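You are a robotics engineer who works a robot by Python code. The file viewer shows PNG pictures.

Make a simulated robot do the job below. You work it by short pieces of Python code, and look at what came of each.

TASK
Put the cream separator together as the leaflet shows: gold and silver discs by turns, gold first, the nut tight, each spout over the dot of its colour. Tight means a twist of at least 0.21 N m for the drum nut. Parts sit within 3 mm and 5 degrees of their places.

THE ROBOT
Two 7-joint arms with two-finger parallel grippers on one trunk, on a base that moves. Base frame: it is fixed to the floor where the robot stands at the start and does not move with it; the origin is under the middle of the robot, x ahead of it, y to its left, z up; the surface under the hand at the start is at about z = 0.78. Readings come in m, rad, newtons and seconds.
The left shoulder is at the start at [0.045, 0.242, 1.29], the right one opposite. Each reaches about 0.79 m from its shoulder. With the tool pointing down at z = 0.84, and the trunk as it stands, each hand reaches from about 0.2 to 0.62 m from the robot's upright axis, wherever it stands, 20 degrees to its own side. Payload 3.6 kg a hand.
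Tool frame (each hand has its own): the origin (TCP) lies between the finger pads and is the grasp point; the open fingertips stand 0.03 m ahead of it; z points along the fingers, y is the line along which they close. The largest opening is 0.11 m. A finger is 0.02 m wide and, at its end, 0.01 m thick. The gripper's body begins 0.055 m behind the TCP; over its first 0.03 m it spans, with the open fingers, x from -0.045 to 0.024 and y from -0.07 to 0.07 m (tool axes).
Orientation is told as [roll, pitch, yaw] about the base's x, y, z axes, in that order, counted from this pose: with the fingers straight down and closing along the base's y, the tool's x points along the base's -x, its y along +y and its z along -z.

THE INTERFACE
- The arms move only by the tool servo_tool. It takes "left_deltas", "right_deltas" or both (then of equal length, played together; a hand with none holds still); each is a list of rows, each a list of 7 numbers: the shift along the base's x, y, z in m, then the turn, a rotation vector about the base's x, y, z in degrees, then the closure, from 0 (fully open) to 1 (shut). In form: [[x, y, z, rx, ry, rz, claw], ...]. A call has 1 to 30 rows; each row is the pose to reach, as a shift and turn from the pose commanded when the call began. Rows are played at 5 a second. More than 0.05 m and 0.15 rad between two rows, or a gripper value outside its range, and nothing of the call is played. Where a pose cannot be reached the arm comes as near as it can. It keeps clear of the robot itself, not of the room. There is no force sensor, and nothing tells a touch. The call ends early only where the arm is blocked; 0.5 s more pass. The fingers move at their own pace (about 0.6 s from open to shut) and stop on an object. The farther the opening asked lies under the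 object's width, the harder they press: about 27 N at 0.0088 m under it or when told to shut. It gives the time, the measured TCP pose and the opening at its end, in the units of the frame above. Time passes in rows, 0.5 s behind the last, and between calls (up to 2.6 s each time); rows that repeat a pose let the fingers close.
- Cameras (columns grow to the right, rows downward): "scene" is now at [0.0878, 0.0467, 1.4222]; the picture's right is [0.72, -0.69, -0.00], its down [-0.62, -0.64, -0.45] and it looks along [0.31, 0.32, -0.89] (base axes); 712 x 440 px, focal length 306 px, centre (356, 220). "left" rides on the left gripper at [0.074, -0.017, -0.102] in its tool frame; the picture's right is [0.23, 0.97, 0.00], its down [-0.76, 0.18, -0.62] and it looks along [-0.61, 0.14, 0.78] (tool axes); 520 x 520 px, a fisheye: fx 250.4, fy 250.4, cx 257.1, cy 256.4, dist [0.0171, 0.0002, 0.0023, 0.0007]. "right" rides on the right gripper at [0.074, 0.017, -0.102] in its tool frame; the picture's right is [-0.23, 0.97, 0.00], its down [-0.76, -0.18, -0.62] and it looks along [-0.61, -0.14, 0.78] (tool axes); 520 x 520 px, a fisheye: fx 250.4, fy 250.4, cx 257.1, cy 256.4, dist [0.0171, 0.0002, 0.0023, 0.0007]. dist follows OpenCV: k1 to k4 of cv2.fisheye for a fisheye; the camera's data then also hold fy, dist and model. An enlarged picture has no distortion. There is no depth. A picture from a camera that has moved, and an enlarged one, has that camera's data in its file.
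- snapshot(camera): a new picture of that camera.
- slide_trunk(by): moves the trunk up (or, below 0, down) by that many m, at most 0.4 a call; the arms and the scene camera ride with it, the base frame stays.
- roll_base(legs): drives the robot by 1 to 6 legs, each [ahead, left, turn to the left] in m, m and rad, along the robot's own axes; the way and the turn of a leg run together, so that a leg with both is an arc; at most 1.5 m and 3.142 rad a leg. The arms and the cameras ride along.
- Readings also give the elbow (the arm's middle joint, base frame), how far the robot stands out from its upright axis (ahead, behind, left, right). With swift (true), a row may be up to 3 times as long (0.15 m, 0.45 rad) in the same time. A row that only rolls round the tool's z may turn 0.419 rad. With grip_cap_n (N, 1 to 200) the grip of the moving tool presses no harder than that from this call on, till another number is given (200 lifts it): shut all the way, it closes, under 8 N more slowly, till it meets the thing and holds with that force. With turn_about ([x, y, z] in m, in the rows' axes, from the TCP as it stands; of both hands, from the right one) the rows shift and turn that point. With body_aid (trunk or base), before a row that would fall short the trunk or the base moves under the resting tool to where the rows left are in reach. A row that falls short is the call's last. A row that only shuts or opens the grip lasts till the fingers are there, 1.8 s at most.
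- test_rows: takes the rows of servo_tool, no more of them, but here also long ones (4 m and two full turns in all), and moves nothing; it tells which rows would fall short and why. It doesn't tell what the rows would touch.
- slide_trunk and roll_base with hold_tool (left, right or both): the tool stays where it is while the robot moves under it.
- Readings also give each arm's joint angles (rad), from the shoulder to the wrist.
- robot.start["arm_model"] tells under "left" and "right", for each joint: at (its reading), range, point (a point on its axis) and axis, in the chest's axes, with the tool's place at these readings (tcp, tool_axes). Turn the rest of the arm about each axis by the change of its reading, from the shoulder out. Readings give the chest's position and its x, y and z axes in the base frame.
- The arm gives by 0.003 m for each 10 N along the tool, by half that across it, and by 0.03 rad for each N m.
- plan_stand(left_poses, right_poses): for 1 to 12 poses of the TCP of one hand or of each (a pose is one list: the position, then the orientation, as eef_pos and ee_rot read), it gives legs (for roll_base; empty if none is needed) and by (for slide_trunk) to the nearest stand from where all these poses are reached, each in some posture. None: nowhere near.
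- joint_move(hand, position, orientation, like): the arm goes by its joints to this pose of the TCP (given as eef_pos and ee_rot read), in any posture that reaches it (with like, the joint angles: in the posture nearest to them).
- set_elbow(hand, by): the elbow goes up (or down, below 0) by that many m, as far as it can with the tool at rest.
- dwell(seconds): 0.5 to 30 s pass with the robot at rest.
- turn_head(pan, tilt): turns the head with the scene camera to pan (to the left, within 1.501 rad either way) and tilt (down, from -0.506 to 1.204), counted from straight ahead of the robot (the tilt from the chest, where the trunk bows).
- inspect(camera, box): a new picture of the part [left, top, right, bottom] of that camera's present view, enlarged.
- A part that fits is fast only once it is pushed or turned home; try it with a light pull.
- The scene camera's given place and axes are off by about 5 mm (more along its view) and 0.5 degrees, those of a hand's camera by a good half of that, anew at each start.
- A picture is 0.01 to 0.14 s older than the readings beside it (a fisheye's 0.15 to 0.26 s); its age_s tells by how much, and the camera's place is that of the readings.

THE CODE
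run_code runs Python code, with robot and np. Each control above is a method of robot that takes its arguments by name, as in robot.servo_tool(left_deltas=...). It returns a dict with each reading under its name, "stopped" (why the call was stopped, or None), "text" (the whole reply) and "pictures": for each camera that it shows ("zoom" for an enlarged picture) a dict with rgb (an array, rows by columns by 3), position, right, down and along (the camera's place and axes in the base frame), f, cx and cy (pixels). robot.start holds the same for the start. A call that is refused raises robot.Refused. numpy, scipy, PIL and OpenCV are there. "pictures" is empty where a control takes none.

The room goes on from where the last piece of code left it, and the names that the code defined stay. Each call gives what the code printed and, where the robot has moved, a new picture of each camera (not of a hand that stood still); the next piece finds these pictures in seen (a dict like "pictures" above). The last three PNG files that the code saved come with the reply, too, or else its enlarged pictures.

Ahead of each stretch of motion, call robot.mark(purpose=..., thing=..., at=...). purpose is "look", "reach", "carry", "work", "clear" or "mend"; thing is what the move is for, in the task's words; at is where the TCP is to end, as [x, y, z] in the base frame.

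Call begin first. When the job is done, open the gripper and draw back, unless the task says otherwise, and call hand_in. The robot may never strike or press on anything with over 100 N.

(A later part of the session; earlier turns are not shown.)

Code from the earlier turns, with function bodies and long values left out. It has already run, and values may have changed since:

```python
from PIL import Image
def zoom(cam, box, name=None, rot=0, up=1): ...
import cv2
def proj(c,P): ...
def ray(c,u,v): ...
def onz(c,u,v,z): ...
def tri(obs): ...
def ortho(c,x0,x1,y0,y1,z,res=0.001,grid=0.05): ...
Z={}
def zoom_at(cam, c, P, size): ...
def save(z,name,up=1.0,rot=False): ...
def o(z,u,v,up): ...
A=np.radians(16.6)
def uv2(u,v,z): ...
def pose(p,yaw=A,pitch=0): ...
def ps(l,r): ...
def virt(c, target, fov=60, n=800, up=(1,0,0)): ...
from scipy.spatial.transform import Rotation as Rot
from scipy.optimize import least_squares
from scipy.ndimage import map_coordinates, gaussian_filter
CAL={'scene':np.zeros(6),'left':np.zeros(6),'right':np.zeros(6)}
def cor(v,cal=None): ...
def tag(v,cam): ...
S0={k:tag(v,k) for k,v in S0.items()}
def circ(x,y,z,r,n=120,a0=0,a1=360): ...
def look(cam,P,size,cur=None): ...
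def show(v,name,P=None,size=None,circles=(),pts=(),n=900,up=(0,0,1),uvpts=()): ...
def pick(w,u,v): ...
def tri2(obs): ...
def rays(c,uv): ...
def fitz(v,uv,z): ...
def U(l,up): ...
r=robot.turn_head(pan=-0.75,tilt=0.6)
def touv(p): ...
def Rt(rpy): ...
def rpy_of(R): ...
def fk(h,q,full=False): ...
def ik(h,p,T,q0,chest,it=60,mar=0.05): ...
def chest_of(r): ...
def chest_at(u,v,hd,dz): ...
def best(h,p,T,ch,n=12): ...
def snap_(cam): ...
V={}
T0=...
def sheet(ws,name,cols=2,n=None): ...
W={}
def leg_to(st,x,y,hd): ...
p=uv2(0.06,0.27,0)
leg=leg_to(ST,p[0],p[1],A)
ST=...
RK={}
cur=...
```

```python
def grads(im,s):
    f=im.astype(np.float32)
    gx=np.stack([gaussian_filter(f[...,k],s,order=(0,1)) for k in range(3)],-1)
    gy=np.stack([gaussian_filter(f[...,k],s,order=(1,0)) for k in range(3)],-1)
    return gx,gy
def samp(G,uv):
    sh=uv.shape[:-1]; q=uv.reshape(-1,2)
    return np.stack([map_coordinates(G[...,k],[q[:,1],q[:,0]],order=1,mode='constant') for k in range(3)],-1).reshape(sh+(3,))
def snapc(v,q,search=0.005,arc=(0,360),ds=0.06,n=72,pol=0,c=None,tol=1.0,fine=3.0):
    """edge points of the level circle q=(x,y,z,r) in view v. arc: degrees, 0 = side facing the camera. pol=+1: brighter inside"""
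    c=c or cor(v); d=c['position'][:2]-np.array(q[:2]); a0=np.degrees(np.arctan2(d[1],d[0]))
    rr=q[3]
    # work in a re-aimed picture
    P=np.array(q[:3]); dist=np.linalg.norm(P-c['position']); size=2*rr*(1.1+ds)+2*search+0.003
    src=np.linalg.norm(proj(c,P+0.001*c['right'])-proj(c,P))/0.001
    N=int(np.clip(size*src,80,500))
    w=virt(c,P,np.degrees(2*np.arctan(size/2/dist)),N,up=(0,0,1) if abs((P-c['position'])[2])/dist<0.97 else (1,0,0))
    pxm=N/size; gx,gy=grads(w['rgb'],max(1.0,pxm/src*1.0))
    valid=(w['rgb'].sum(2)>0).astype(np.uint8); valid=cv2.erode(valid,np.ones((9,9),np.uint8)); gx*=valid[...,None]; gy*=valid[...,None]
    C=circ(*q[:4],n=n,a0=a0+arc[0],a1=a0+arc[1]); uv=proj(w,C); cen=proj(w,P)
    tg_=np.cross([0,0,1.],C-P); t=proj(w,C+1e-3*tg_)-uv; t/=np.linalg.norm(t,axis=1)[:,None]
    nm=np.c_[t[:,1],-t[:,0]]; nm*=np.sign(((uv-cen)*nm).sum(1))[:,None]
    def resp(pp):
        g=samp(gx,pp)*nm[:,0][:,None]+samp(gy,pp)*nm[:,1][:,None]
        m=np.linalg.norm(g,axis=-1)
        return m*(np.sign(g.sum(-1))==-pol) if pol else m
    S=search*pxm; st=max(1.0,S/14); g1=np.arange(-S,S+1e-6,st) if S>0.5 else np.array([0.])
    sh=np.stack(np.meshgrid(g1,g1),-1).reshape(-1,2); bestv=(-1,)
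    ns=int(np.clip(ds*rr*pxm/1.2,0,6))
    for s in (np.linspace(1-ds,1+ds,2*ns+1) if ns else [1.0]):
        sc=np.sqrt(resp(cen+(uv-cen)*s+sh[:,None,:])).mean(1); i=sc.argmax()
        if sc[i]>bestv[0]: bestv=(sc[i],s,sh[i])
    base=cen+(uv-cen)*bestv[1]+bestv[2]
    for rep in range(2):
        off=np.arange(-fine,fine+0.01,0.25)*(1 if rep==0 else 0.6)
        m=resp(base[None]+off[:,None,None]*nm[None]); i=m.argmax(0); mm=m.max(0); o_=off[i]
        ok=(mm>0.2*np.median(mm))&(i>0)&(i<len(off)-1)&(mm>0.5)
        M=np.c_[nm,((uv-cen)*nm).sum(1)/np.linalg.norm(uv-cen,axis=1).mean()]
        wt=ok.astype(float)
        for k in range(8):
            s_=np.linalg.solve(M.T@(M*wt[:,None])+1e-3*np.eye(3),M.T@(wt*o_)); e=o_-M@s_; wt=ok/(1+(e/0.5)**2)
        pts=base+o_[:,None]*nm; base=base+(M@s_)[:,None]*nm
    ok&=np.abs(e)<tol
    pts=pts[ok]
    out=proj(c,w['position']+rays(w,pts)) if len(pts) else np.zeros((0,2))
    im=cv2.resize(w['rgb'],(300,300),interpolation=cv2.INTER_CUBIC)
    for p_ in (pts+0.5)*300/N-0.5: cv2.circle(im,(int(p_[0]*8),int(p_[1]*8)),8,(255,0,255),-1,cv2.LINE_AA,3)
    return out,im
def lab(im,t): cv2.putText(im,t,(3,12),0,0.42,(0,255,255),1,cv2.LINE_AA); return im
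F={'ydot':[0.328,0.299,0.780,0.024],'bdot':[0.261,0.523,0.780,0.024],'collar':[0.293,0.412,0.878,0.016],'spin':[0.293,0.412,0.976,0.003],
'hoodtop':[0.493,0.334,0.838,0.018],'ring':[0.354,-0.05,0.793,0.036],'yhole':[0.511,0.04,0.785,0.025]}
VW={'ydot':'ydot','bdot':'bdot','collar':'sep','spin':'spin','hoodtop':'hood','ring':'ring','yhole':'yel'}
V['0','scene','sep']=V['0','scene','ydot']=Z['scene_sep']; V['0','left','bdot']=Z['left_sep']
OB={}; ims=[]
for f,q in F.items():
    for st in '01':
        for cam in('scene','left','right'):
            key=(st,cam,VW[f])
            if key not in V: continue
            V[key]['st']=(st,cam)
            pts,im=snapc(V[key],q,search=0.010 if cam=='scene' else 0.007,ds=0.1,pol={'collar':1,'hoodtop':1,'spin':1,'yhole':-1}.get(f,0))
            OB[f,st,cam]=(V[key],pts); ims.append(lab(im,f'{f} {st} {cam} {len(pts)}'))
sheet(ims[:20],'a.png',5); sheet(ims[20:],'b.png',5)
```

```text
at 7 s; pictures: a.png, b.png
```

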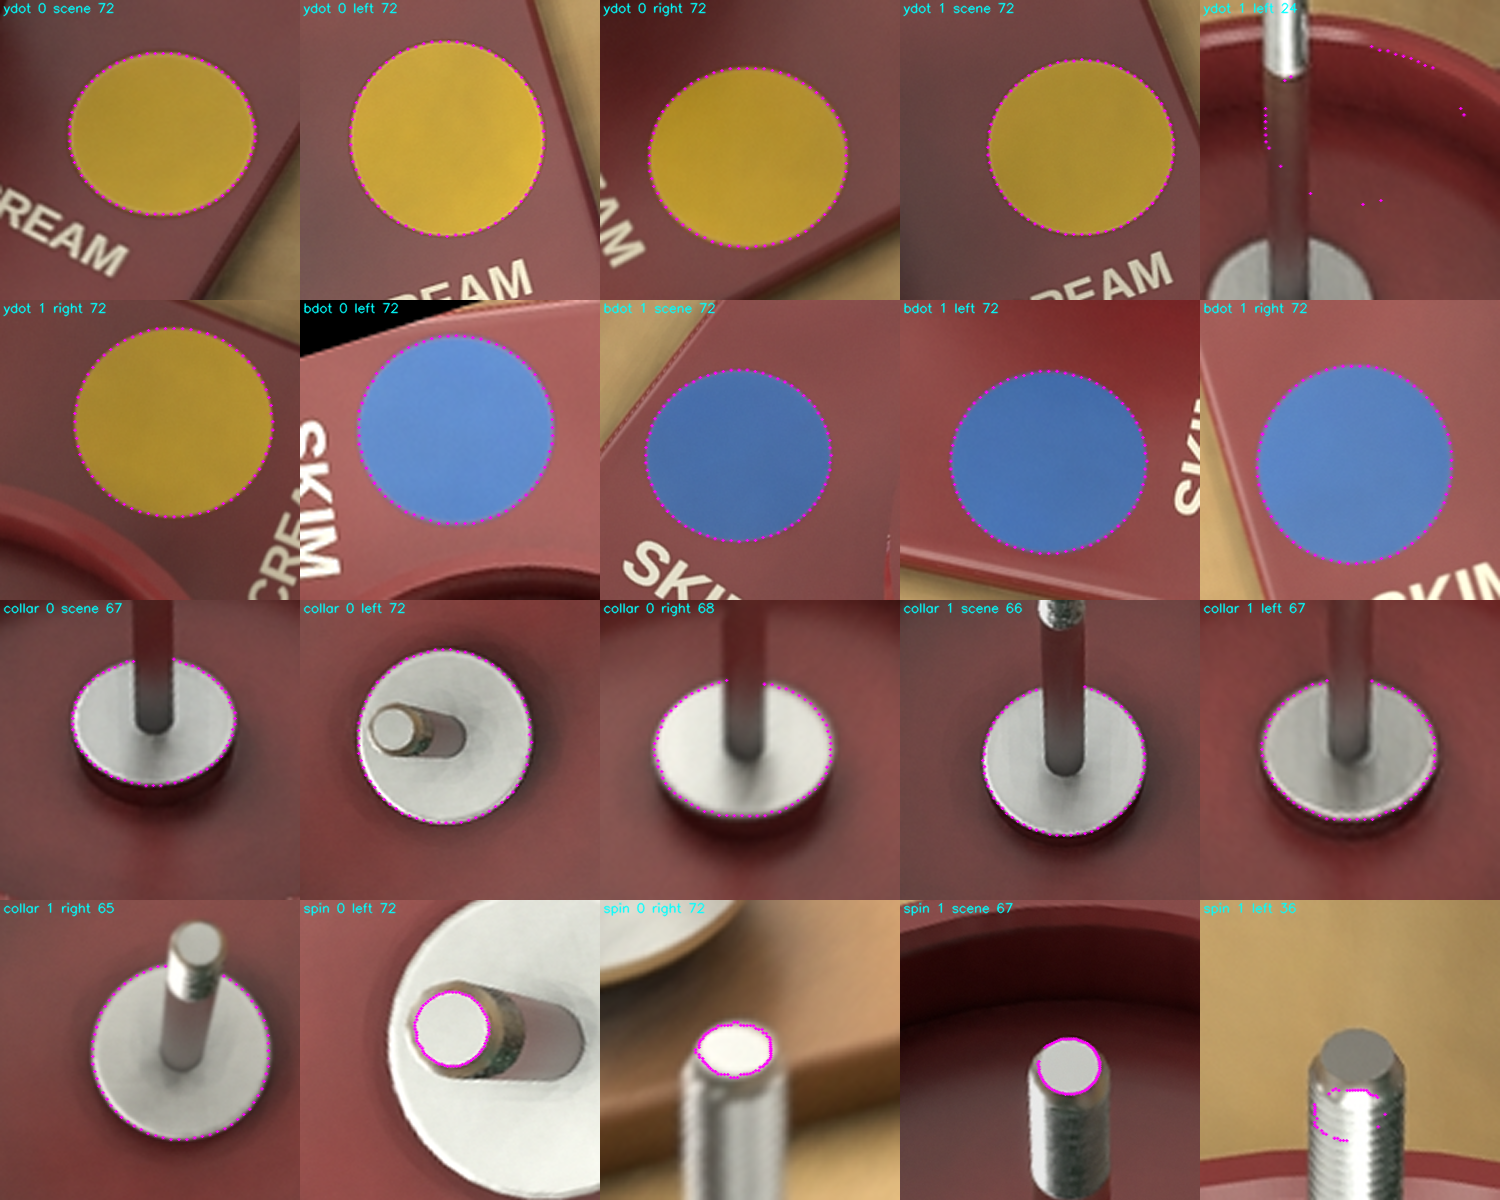

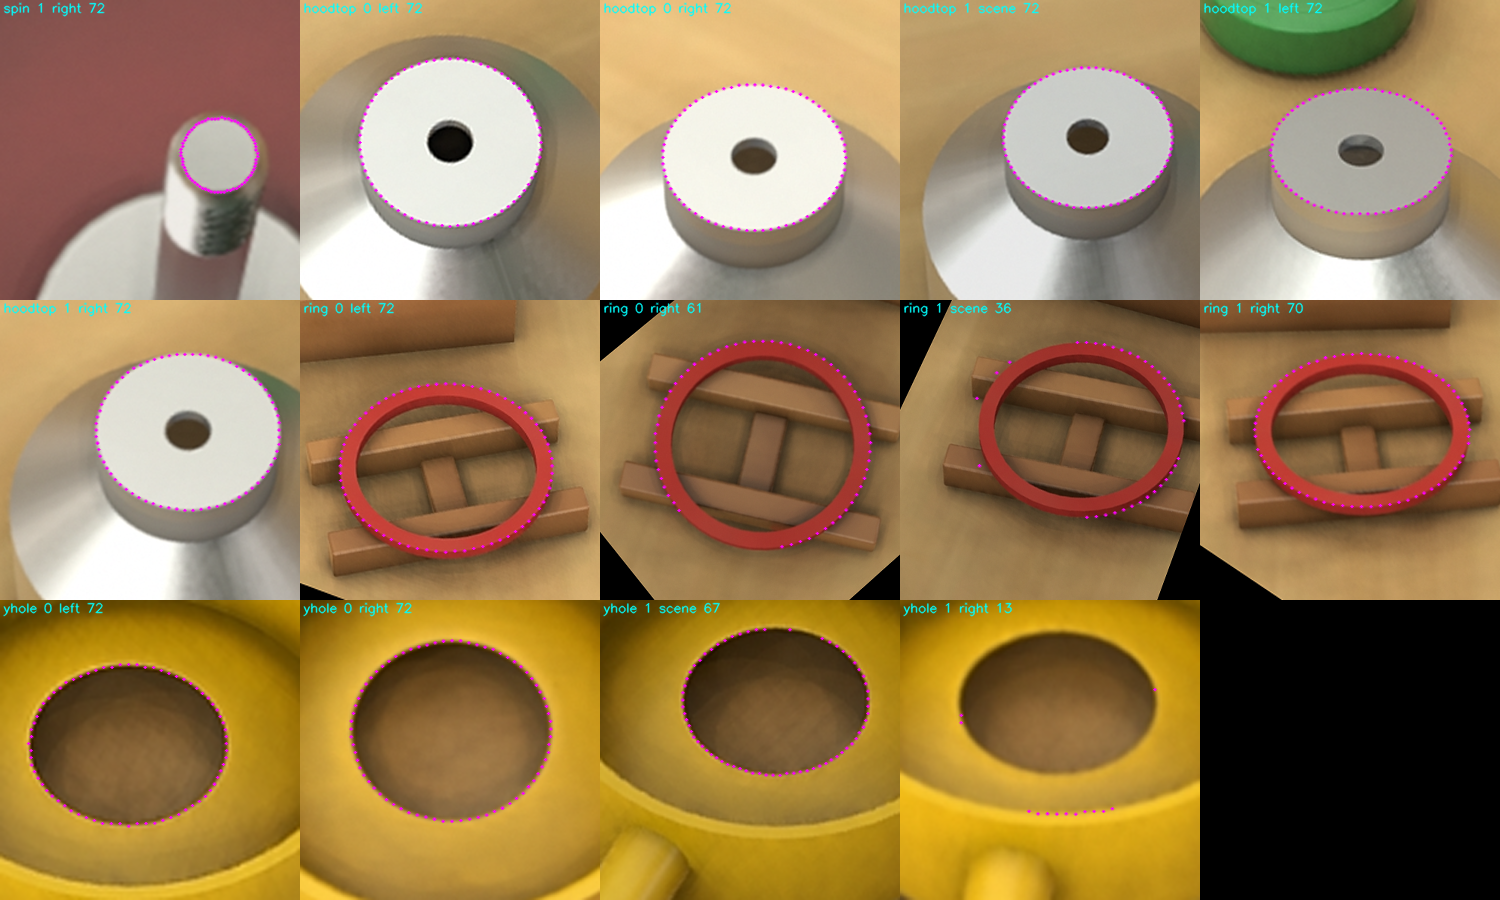

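```python
PN={}
def cor(v,cal=None,pn=None):
    cal=(cal or CAL)[v['cam']]+(PN if pn is None else pn).get(v.get('st'),0)
    R=np.stack([v['right'],v['down'],v['along']],1)
    U_,_,Vt=np.linalg.svd(R); R=U_@Vt
    R2=R@Rot.from_rotvec(cal[3:6]).as_matrix()
    out=dict(v); out.update(position=v['position']+R@cal[:3],right=R2[:,0],down=R2[:,1],along=R2[:,2],cx=v['cx']-0.5,cy=v['cy']-0.5)
    return out
for k,v in V.items(): v['st']=(k[0],k[1])
def cres(c,pts,q):
    D=rays(c,pts); t=(q[2]-c['position'][2])/D[:,2]; P=c['position']+D*t[:,None]
    d=P[:,:2]-q[:2]; r=np.linalg.norm(d,axis=1); n=d/r[:,None]
    tg_=np.c_[-n[:,1],n[:,0],np.zeros(len(n))]; m=np.cross(D,tg_); m/=np.linalg.norm(m,axis=1)[:,None]
    return (r-q[3])*np.abs((m[:,:2]*n).sum(1))
TIES=[]   # (feature a, feature b, indices that are equal)
EXTRA=[]
from scipy.sparse import lil_matrix
def BA(verbose=True,sig=0.00008):
    obs={k:v for k,v in OB.items() if len(v[1])>=8}
    fs=sorted({k[0] for k in obs}); sts=sorted({v[0]['st'] for v in obs.values()}); cams=['scene','left','right']
    x0=np.concatenate([CAL[c] for c in cams]+[PN.get(s,np.zeros(6)) for s in sts]+[np.array(F[f],float) for f in fs])
    n0=18+6*len(sts); f0=x0[n0:].copy()
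    pri=np.r_[[.004,.004,.006,.007,.007,.007],[.002,.002,.003,.004,.004,.004],[.002,.002,.003,.004,.004,.004],np.tile([.0007]*3+[.0012]*3,len(sts))]
    def unpack(x):
        return {c:x[6*i:6*i+6] for i,c in enumerate(cams)},{s:x[18+6*i:24+6*i] for i,s in enumerate(sts)},{f:x[n0+4*i:n0+4*i+4] for i,f in enumerate(fs)}
    sub={k:(v[0],v[1][::max(1,len(v[1])//24)]) for k,v in obs.items()}
    blocks=[]
    for k,(v,p) in sub.items():
        ci=cams.index(v['cam']); si=sts.index(v['st']); fi=fs.index(k[0])
        blocks.append((v,p,np.r_[6*ci:6*ci+6],np.r_[18+6*si:24+6*si],np.r_[n0+4*fi:n0+4*fi+4]))
    def bres(v,p,a,q): return cres(cor(v,{v['cam']:a},{}),p,q)/(sig*np.sqrt(len(p)/3))
    x=x0.copy()
    for it in range(6):
        H=np.zeros((len(x),len(x))); g=np.zeros(len(x))
        H[np.arange(n0),np.arange(n0)]+=1/pri**2; g[:n0]+=x[:n0]/pri**2
        i_=np.arange(n0,len(x)); H[i_,i_]+=1/0.02**2; g[n0:]+=(x[n0:]-f0)/0.02**2
        for v,p,ci,si,fi in blocks:
            a=x[ci]+x[si]; q=x[fi]; r=bres(v,p,a,q); J=[]
            for j in range(6): e=np.zeros(6); e[j]=1e-6; J.append((bres(v,p,a+e,q)-r)/1e-6)
            J=J+J
            for j in range(4): e=np.zeros(4); e[j]=1e-6; J.append((bres(v,p,a,q+e)-r)/1e-6)
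            J=np.array(J).T; idx=np.r_[ci,si,fi]; w=1/(1+(r@r)/25) if it>1 else 1
            H[np.ix_(idx,idx)]+=w*J.T@J; g[idx]+=w*J.T@r
        for a,b,ids in TIES:
            if a in fs and b in fs:
                for j in ids:
                    ia,ib=n0+4*fs.index(a)+j,n0+4*fs.index(b)+j; w=1/0.00005**2; d=x[ia]-x[ib]
                    H[ia,ia]+=w;H[ib,ib]+=w;H[ia,ib]-=w;H[ib,ia]-=w; g[ia]+=w*d; g[ib]-=w*d
        for fn in EXTRA: fn(x,H,g,cams,sts,fs,n0)
        x=x-np.linalg.solve(H,g)
    cal,pn,ff=unpack(x); CAL.update(cal); PN.update(pn); F.update(ff); sd=np.sqrt(np.diag(np.linalg.inv(H))); sc,sp,sf=unpack(sd)
    if verbose:
        for c in cams: print(c,np.round(cal[c]*1000,2),'+-',np.round(sc[c]*1000,2))
        if verbose>1:
            for s in sts: print(s,np.round(pn[s]*1000,2))
        for f in fs:
            if verbose>1 or f in('spin','collar'): print(f,np.round(ff[f]*1000,2),'+-',np.round(sf[f]*1000,2))
        for k,(v,p) in obs.items():
            e=np.sqrt(np.mean(cres(cor(v),p,F[k[0]])**2))*1000
            if e>0.25: print('  poor',k,round(e,2))
for k in[('ydot','1','left'),('spin','1','left'),('ring','1','scene'),('yhole','1','right'),('ring','0','right')]: OB.pop(k)
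TIES+=[('ydot','bdot',(2,3)),('spin','collar',(0,1))]
BA(2)
```

```text
scene [  5.09   0.02  11.53  -4.06 -11.67   2.07] +- [1.29 1.33 1.8  1.29 1.41 1.64]
left [ 0.22  0.73 -3.78  7.65 -3.24 -6.06] +- [1.26 1.32 1.84 1.21 1.4  1.56]
right [ 0.6  -1.93  1.24  0.58  2.83  1.91] +- [1.19 1.25 1.84 1.09 1.41 1.55]
('0', 'left') [ 0.04  0.58 -0.47  1.04 -0.55  0.31]
('0', 'right') [-0.1   0.05 -1.13  0.05 -0.01  0.6 ]
('0', 'scene') [ 0.06  0.14 -0.21 -0.48  0.27  0.31]
('1', 'left') [-0.01 -0.49  0.27 -0.35  0.26 -0.86]
('1', 'right') [ 0.18 -0.29  1.2   0.01  0.26 -0.43]
('1', 'scene') [ 0.1  -0.14  0.36  0.36 -0.61 -0.25]
bdot [255.91 521.89 789.88  24.03] +- [1.45 1.29 2.24 0.06]
collar [290.38 408.68 885.67  15.95] +- [1.41 1.21 2.1  0.04]
hoodtop [487.77 330.08 845.77  18.01] +- [1.62 1.31 2.18 0.05]
ring [349.84 -49.14 798.46  36.46] +- [1.53 1.75 2.54 0.12]
spin [290.39 408.61 981.13   2.97] +- [1.41 1.21 1.97 0.03]
ydot [325.06 295.57 789.9   24.05] +- [1.43 1.21 2.24 0.06]
yhole [508.32  42.47 799.05  24.9 ] +- [1.68 1.47 2.3  0.07]
at 7 s; pictures: none, as the robot has not moved
```

```python
def tool_of(r,h): return np.array(r[h+'_eef_pos']),Rt(r[h+'_ee_rot'])
MN={}
for h in('left','right'):
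    acc=[]
    for r_,v in((robot.start,S0[h]),(ST,V['1',h,'all'])):
        p,T=tool_of(r_,h); R=np.stack([v['right'],v['down'],v['along']],1)
        acc.append((T.T@(v['position']-p),T.T@R)); print(h,acc[-1][0],acc[-1][1].T.ravel())
    MN[h]=(np.mean([a[0] for a in acc],0),Rot.from_matrix([a[1] for a in acc]).mean().as_matrix())
FT={}; ws=[]
for h in('left','right'):
    p,T=tool_of(ST,h)
    for sgn in(1,-1):
        P=p+T@[0,sgn*0.057,0.024]; v=look(h,P,0.04,V['1',h,'all']); v['st']=('1',h); FT[h,sgn]=v
        cs=[p+T@[x,sgn*0.0551,0.03] for x in(-0.01,0,0.01)]
        w=show(v,None,P,0.04,pts=cs,n=650); W['ft',h,sgn]=w; ws.append(w)
sheet(ws,'a.png',2)
```

```text
left [ 0.0733 -0.0175 -0.1039] [ 0.2258  0.9741 -0.0011 -0.7618  0.1759 -0.6235 -0.6073  0.1416  0.7818]
left [ 0.073  -0.018  -0.1034] [ 0.2286  0.9735  0.0018 -0.7614  0.1798 -0.6228 -0.6066  0.141   0.7824]
right [ 0.0731  0.0167 -0.1024] [-0.2264  0.9741  0.0008 -0.762  -0.1766 -0.623  -0.6068 -0.1416  0.7822]
right [ 0.0712  0.0172 -0.1047] [-0.226   0.9741  0.0002 -0.7622 -0.1766 -0.6229 -0.6067 -0.141   0.7823]
at 7 s; pictures: a.png
```

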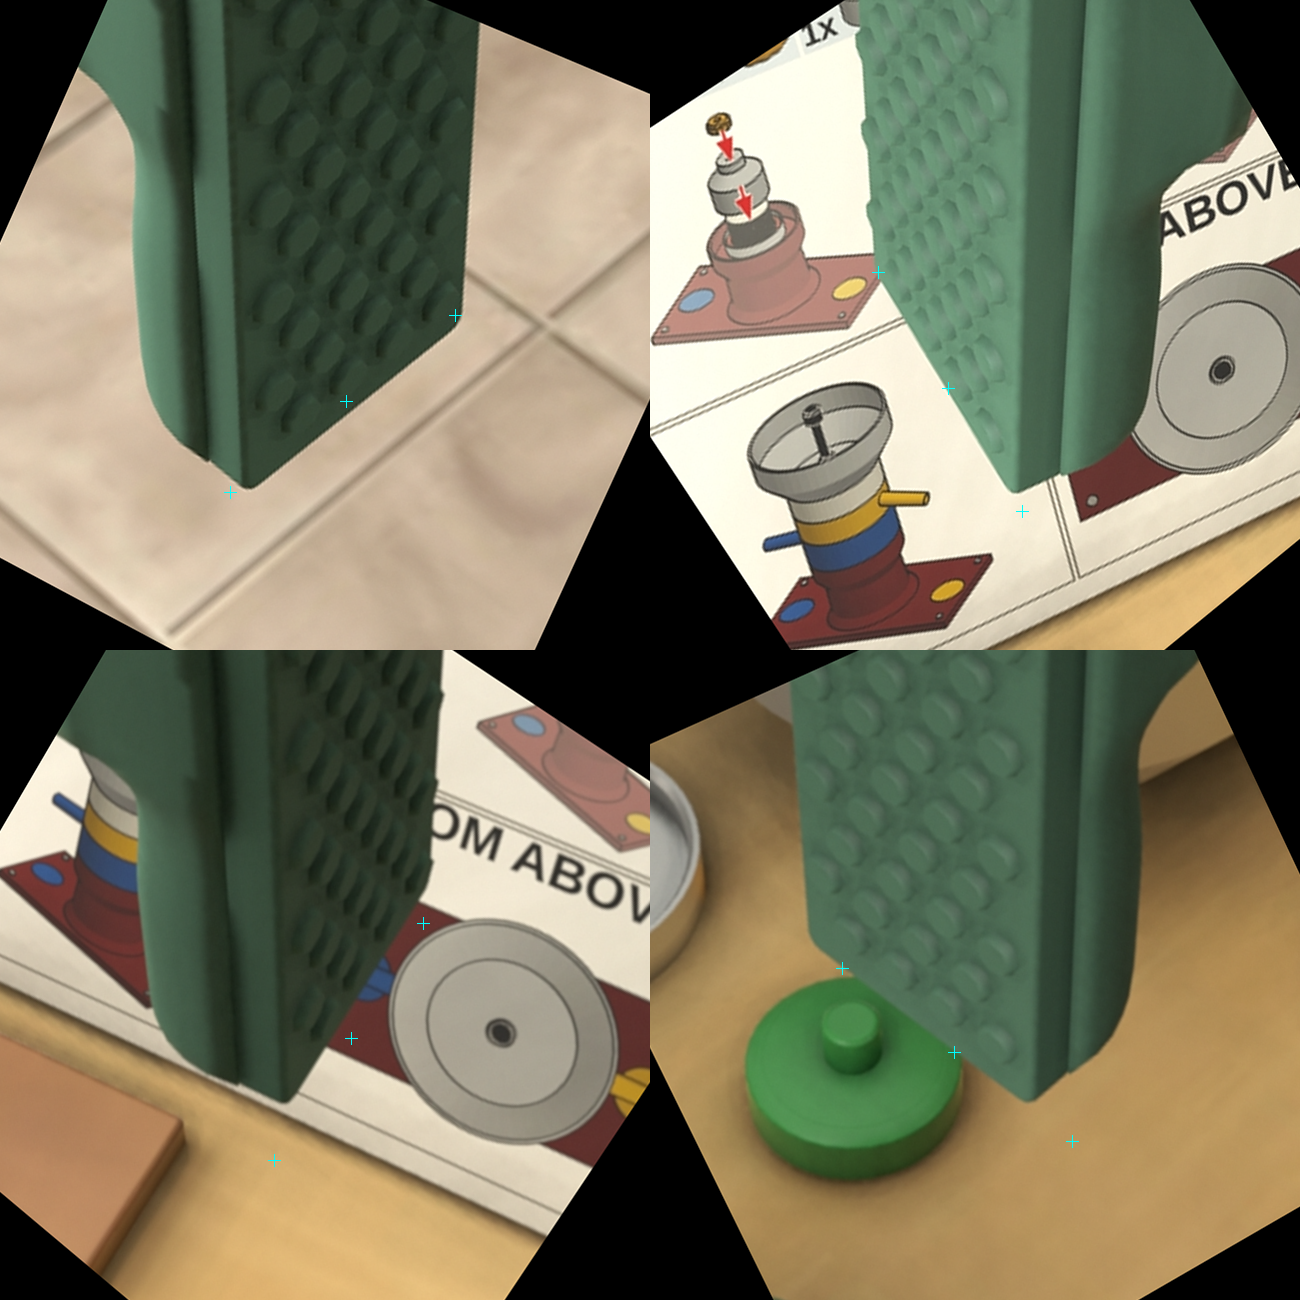

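```python
def nomR(h):
    s=1 if h=='left' else -1
    R=np.array([[0.2264*s,0.9740,0],[-0.7617,0.1771*s,-0.6231],[-0.6069,0.1411*s,0.7821]]).T
    U_,_,Vt=np.linalg.svd(R); return U_@Vt
def camdir(v,u,vv):
    d=np.array([(u-(v['cx']-0.5))/v['f'],(vv-(v['cy']-0.5))/v['f'],1.0]); return d/np.linalg.norm(d)
FO={'left':[],'right':[]}
for (h,sgn),(near,far) in {('left',1):((245,492),(461,323)),('left',-1):((367,495),(226,272)),('right',1):((287,455),(428,243)),('right',-1):((381,454),(158,291))}.items():
    for xs,pp in((1,near),(-1,far)):
        v,u,vv=pick(W['ft',h,sgn],*pp); FO[h].append((camdir(v,u,vv),xs,sgn,ST[h+'_width']))
def mountR(h): return nomR(h)@Rot.from_rotvec(CAL[h][3:]).as_matrix()
def solve_mount(h,off=0.0):
    R=mountR(h)
    def res(x):
        out=[]
        for d,xs,sg,wd in FO[h]:
            P=np.array([xs*x[3],sg*(wd/2+off),0.03]); out+=list(np.cross(P-x[:3],R@d))
        return np.array(out)*1000
    s=least_squares(res,[0.074,0,-0.102,0.01],x_scale=1e-3); return s.x,np.abs(s.fun).max()
for h in FO:
    for off in(0,0.0005): print(h,off,solve_mount(h,off))
    print('  from BA',np.array([0.074,-0.017 if h=='left' else 0.017,-0.102])+nomR(h)@CAL[h][:3])
```

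```text
left 0 (array([ 0.0757, -0.0178, -0.1068,  0.0096]), np.float64(0.1365612180841587))
left 0.0005 (array([ 0.0764, -0.0179, -0.108 ,  0.0097]), np.float64(0.13780042784559618))
  from BA [ 0.0758 -0.0172 -0.1054]
right 0 (array([ 0.0736,  0.0178, -0.0999,  0.0094]), np.float64(0.35816981384853563))
right 0.0005 (array([ 0.0743,  0.0179, -0.101 ,  0.0095]), np.float64(0.3614229463056312))
  from BA [ 0.0746  0.0178 -0.0998]
at 7 s; pictures: none, as the robot has not moved
```

```python
MT={'left':np.array([0.0760,-0.0178,-0.1072]),'right':np.array([0.0740,0.0178,-0.1003])}
for n,(a,b) in dict(peg=((236,663),(213,634)),dist=((326,200),(417,191)),white=((575,440),(594,461)),plug=((872,423),(828,501)),nut=((261,386),(333,361)),pip=((304,775),(259,749))).items():
    p,e=tri2([pick(W['a'],*a),pick(W['b'],*b)]); print(n,p,touv(p),np.round(e,4))
ws=[]
for key in(('0','left','drum'),('1','scene','drum'),('1','right','drum'),('1','left','drum')):
    W[key]=show(V[key],None,[0.665,0.283,0.815],0.12,n=650); ws.append(W[key])
sheet(ws,'a.png')
ws=[]
for key in(('0','left','sep'),('1','scene','sep'),('0','right','sep'),('1','left','sep')):
    W[key]=show(V[key],None,[0.2904,0.4086,0.91],0.16,n=650); ws.append(W[key])
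sheet(ws,'b.png')
W['lr']=show(V['1','left','rack'],'c.png',uv2(0.45,0.66,0.8),0.36,n=1200)
```

```text
peg [0.2309 0.8003 0.8223] [0.4499 0.701  0.8223] [0.0007 0.0007]
dist [0.2836 0.9014 0.8319] [0.5293 0.7828 0.8319] [0.0003 0.0003]
white [0.3069 0.8239 0.8302] [0.5295 0.7019 0.8302] [0.0001 0.0001]
plug [0.3292 0.7454 0.9042] [0.5285 0.6203 0.9042] [0.0002 0.0002]
nut [0.2631 0.8859 0.8009] [0.5052 0.7738 0.8009] [0.0004 0.0004]
pip [0.2368 0.7811 0.81  ] [0.4501 0.6809 0.81  ] [0.0002 0.0002]
at 7 s; pictures: a.png, b.png, c.png
```

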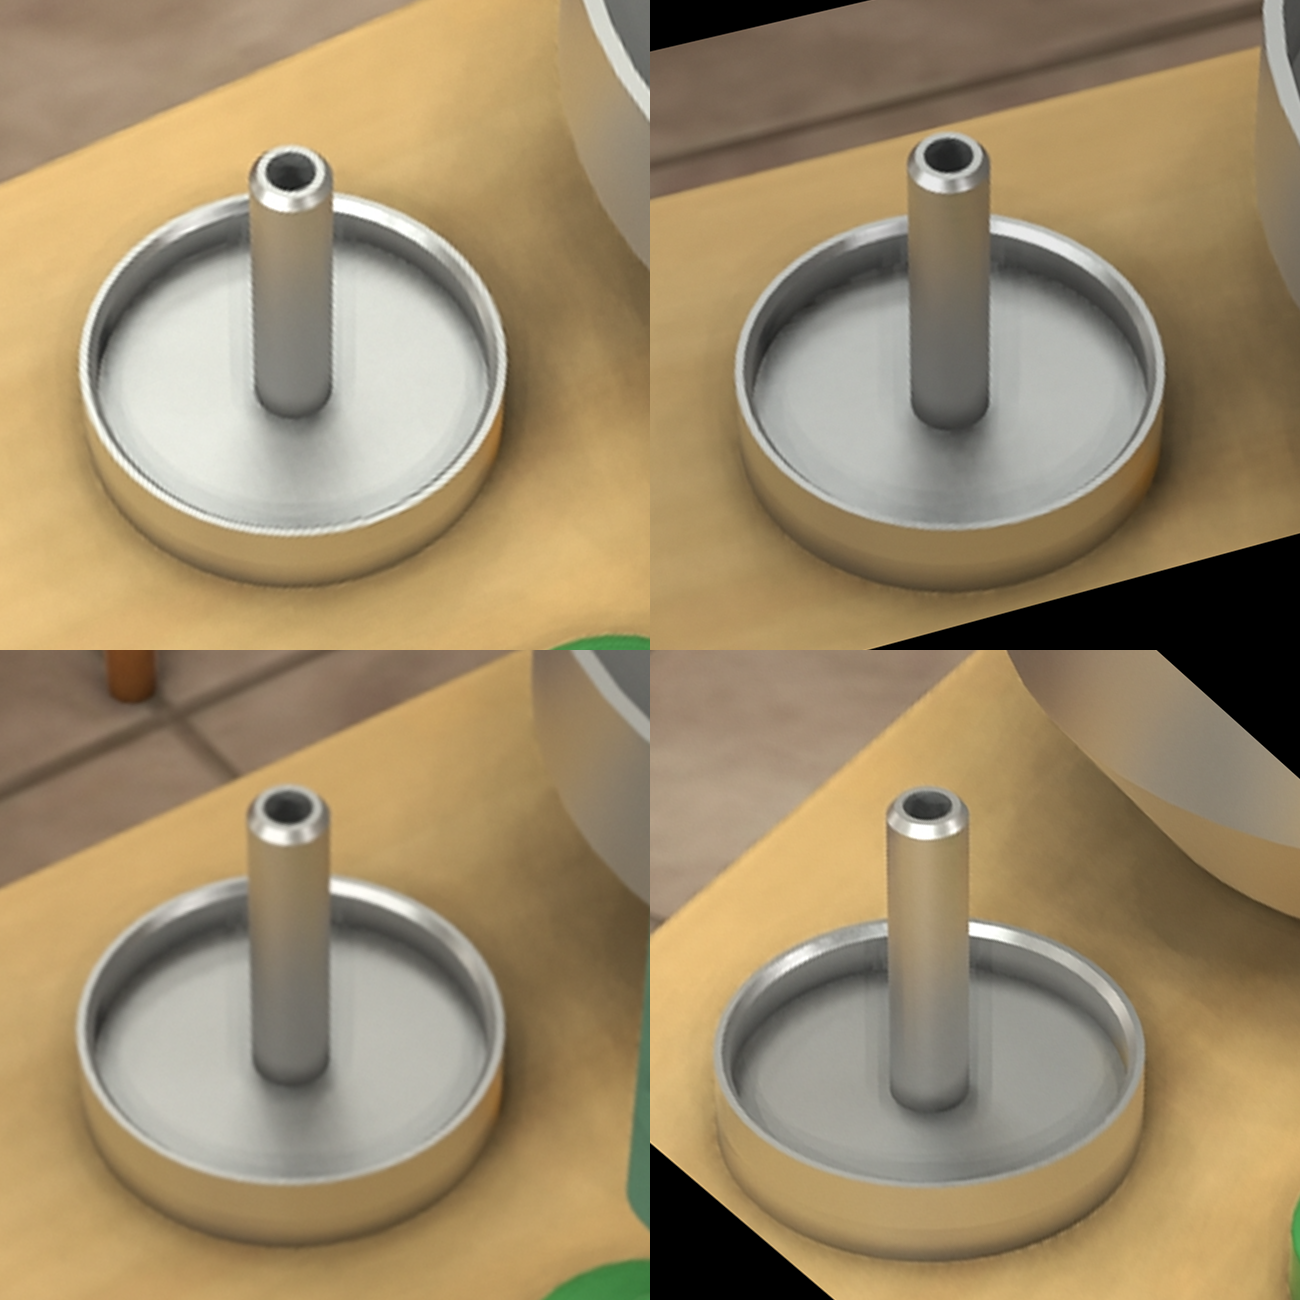

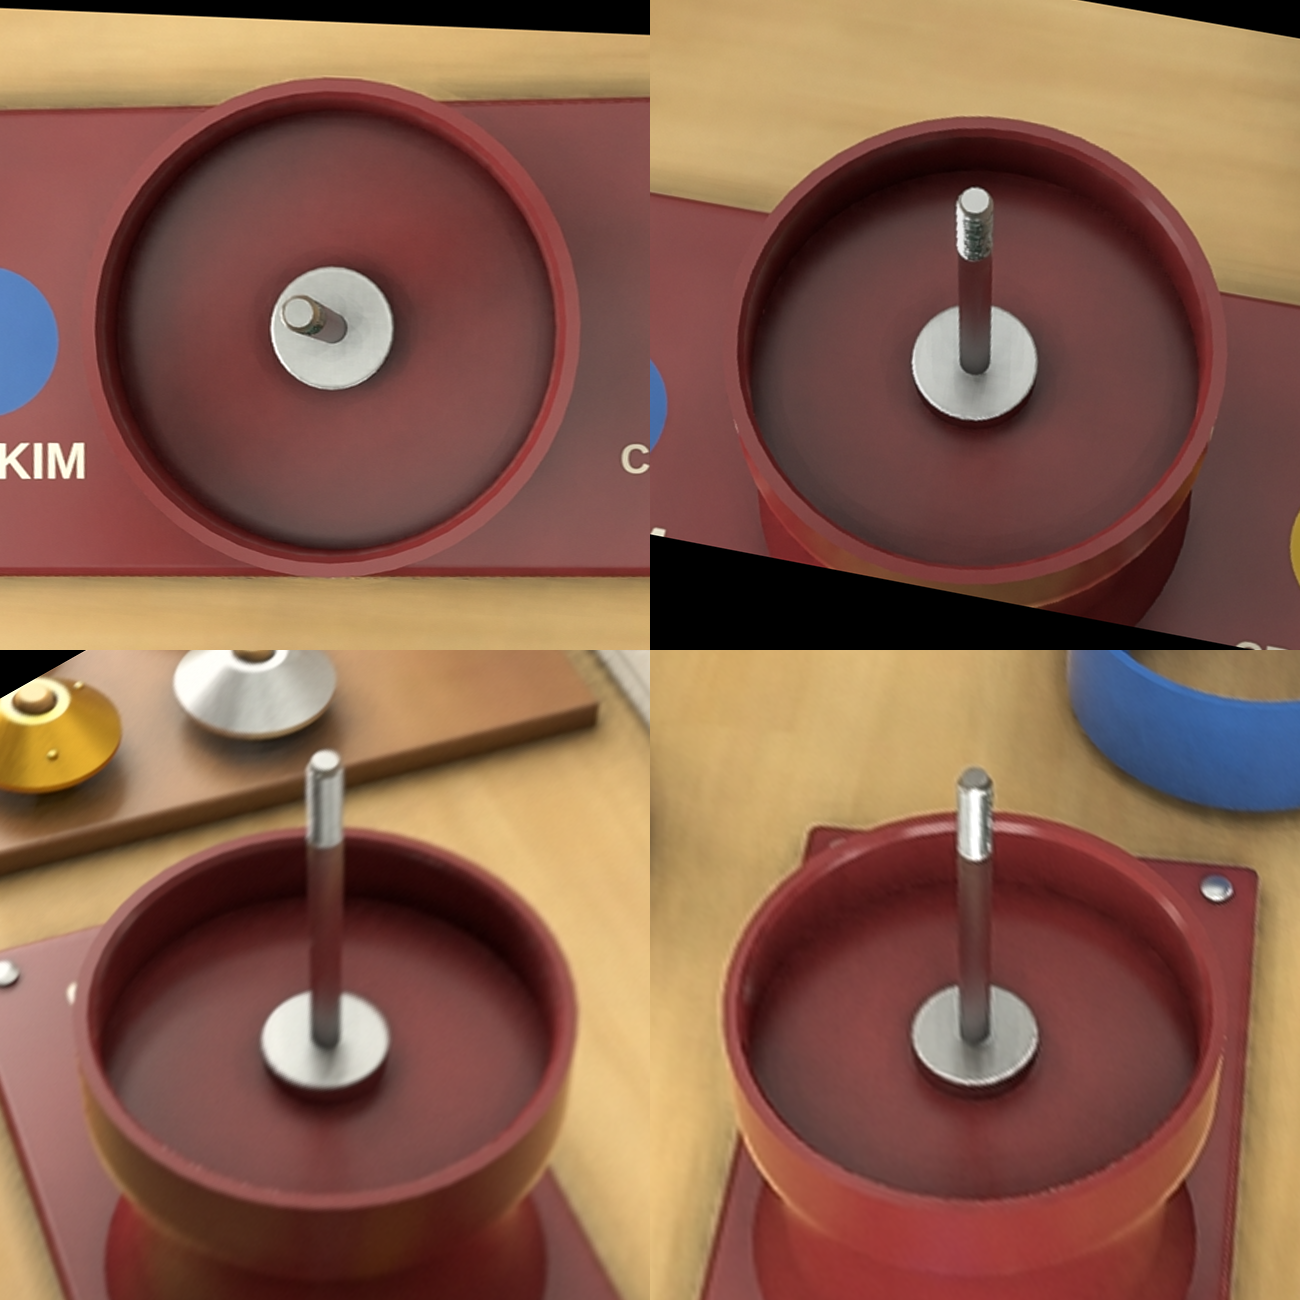

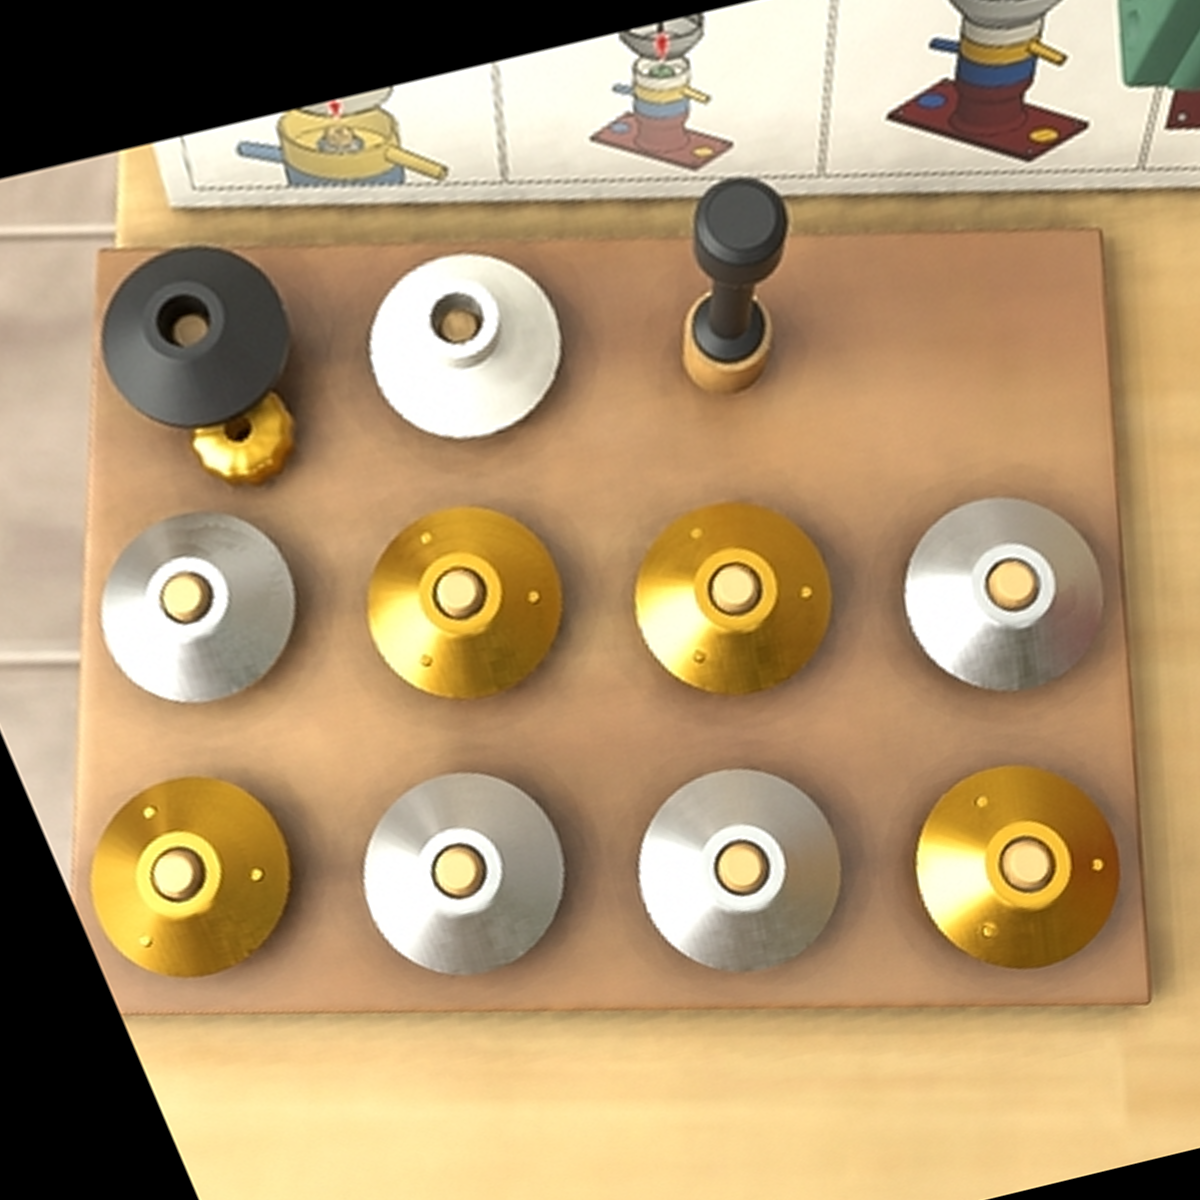

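```python
def wob(key,*pp): return pick(W[key],*pp)
p,e=tri2([wob(('0','left','drum'),291,171),wob(('1','scene','drum'),298,155),wob(('1','right','drum'),289,156),wob(('1','left','drum'),277,155)]); print('tube',p,e)
F['tubehole']=np.r_[p,0.0045]; F['drumrim']=np.r_[p[:2],0.798,0.040]
F['hrim']=np.r_[F['spin'][:2],0.905,0.062]; F['hrimin']=np.r_[F['spin'][:2],0.905,0.059]
def add(f,keys,**kw):
    ims=[]
    for key in keys:
        if key not in V: continue
        V[key]['st']=(key[0],key[1])
        pts,im=snapc(V[key],F[f],**kw); OB[f,key[0],key[1]]=(V[key],pts); ims.append(lab(im,f'{f} {key[0]} {key[1]} {len(pts)}'))
    return ims
ims=[]
kd=[('0','left','drum'),('1','scene','drum'),('1','right','drum'),('1','left','drum')]
ims+=add('tubehole',kd,search=0.002,ds=0.15,pol=-1)
ims+=add('drumrim',kd,search=0.003,ds=0.04,pol=1)
ks=[('0','left','sep'),('1','scene','sep'),('0','right','sep'),('1','left','sep'),('1','right','sep'),('0','scene','sep')]
ims+=add('hrim',ks,search=0.003,ds=0.02)
ims+=add('hrimin',ks,search=0.003,ds=0.02,pol=-1)
sheet(ims,'a.png',5)
ims=[]
for i in range(4):
    for j in range(2):
        f=f'd{i}{j}'; F[f]=np.r_[uv2(0.37+0.08*j,0.541+0.08*i,0.8185),0.0125]
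        k='r0' if i<2 else 'r1'
        ims+=add(f,[('1','left',k),('1','scene',k),('1','right',k)],search=0.003,ds=0.1)
sheet(ims,'b.png',6)
```

```text
tube [0.6733 0.2872 0.8512] [7.053027674378443e-05, 0.00017631838728463623, 0.00021600322905014583, 0.00014564166778219378]
at 7 s; pictures: a.png, b.png
```

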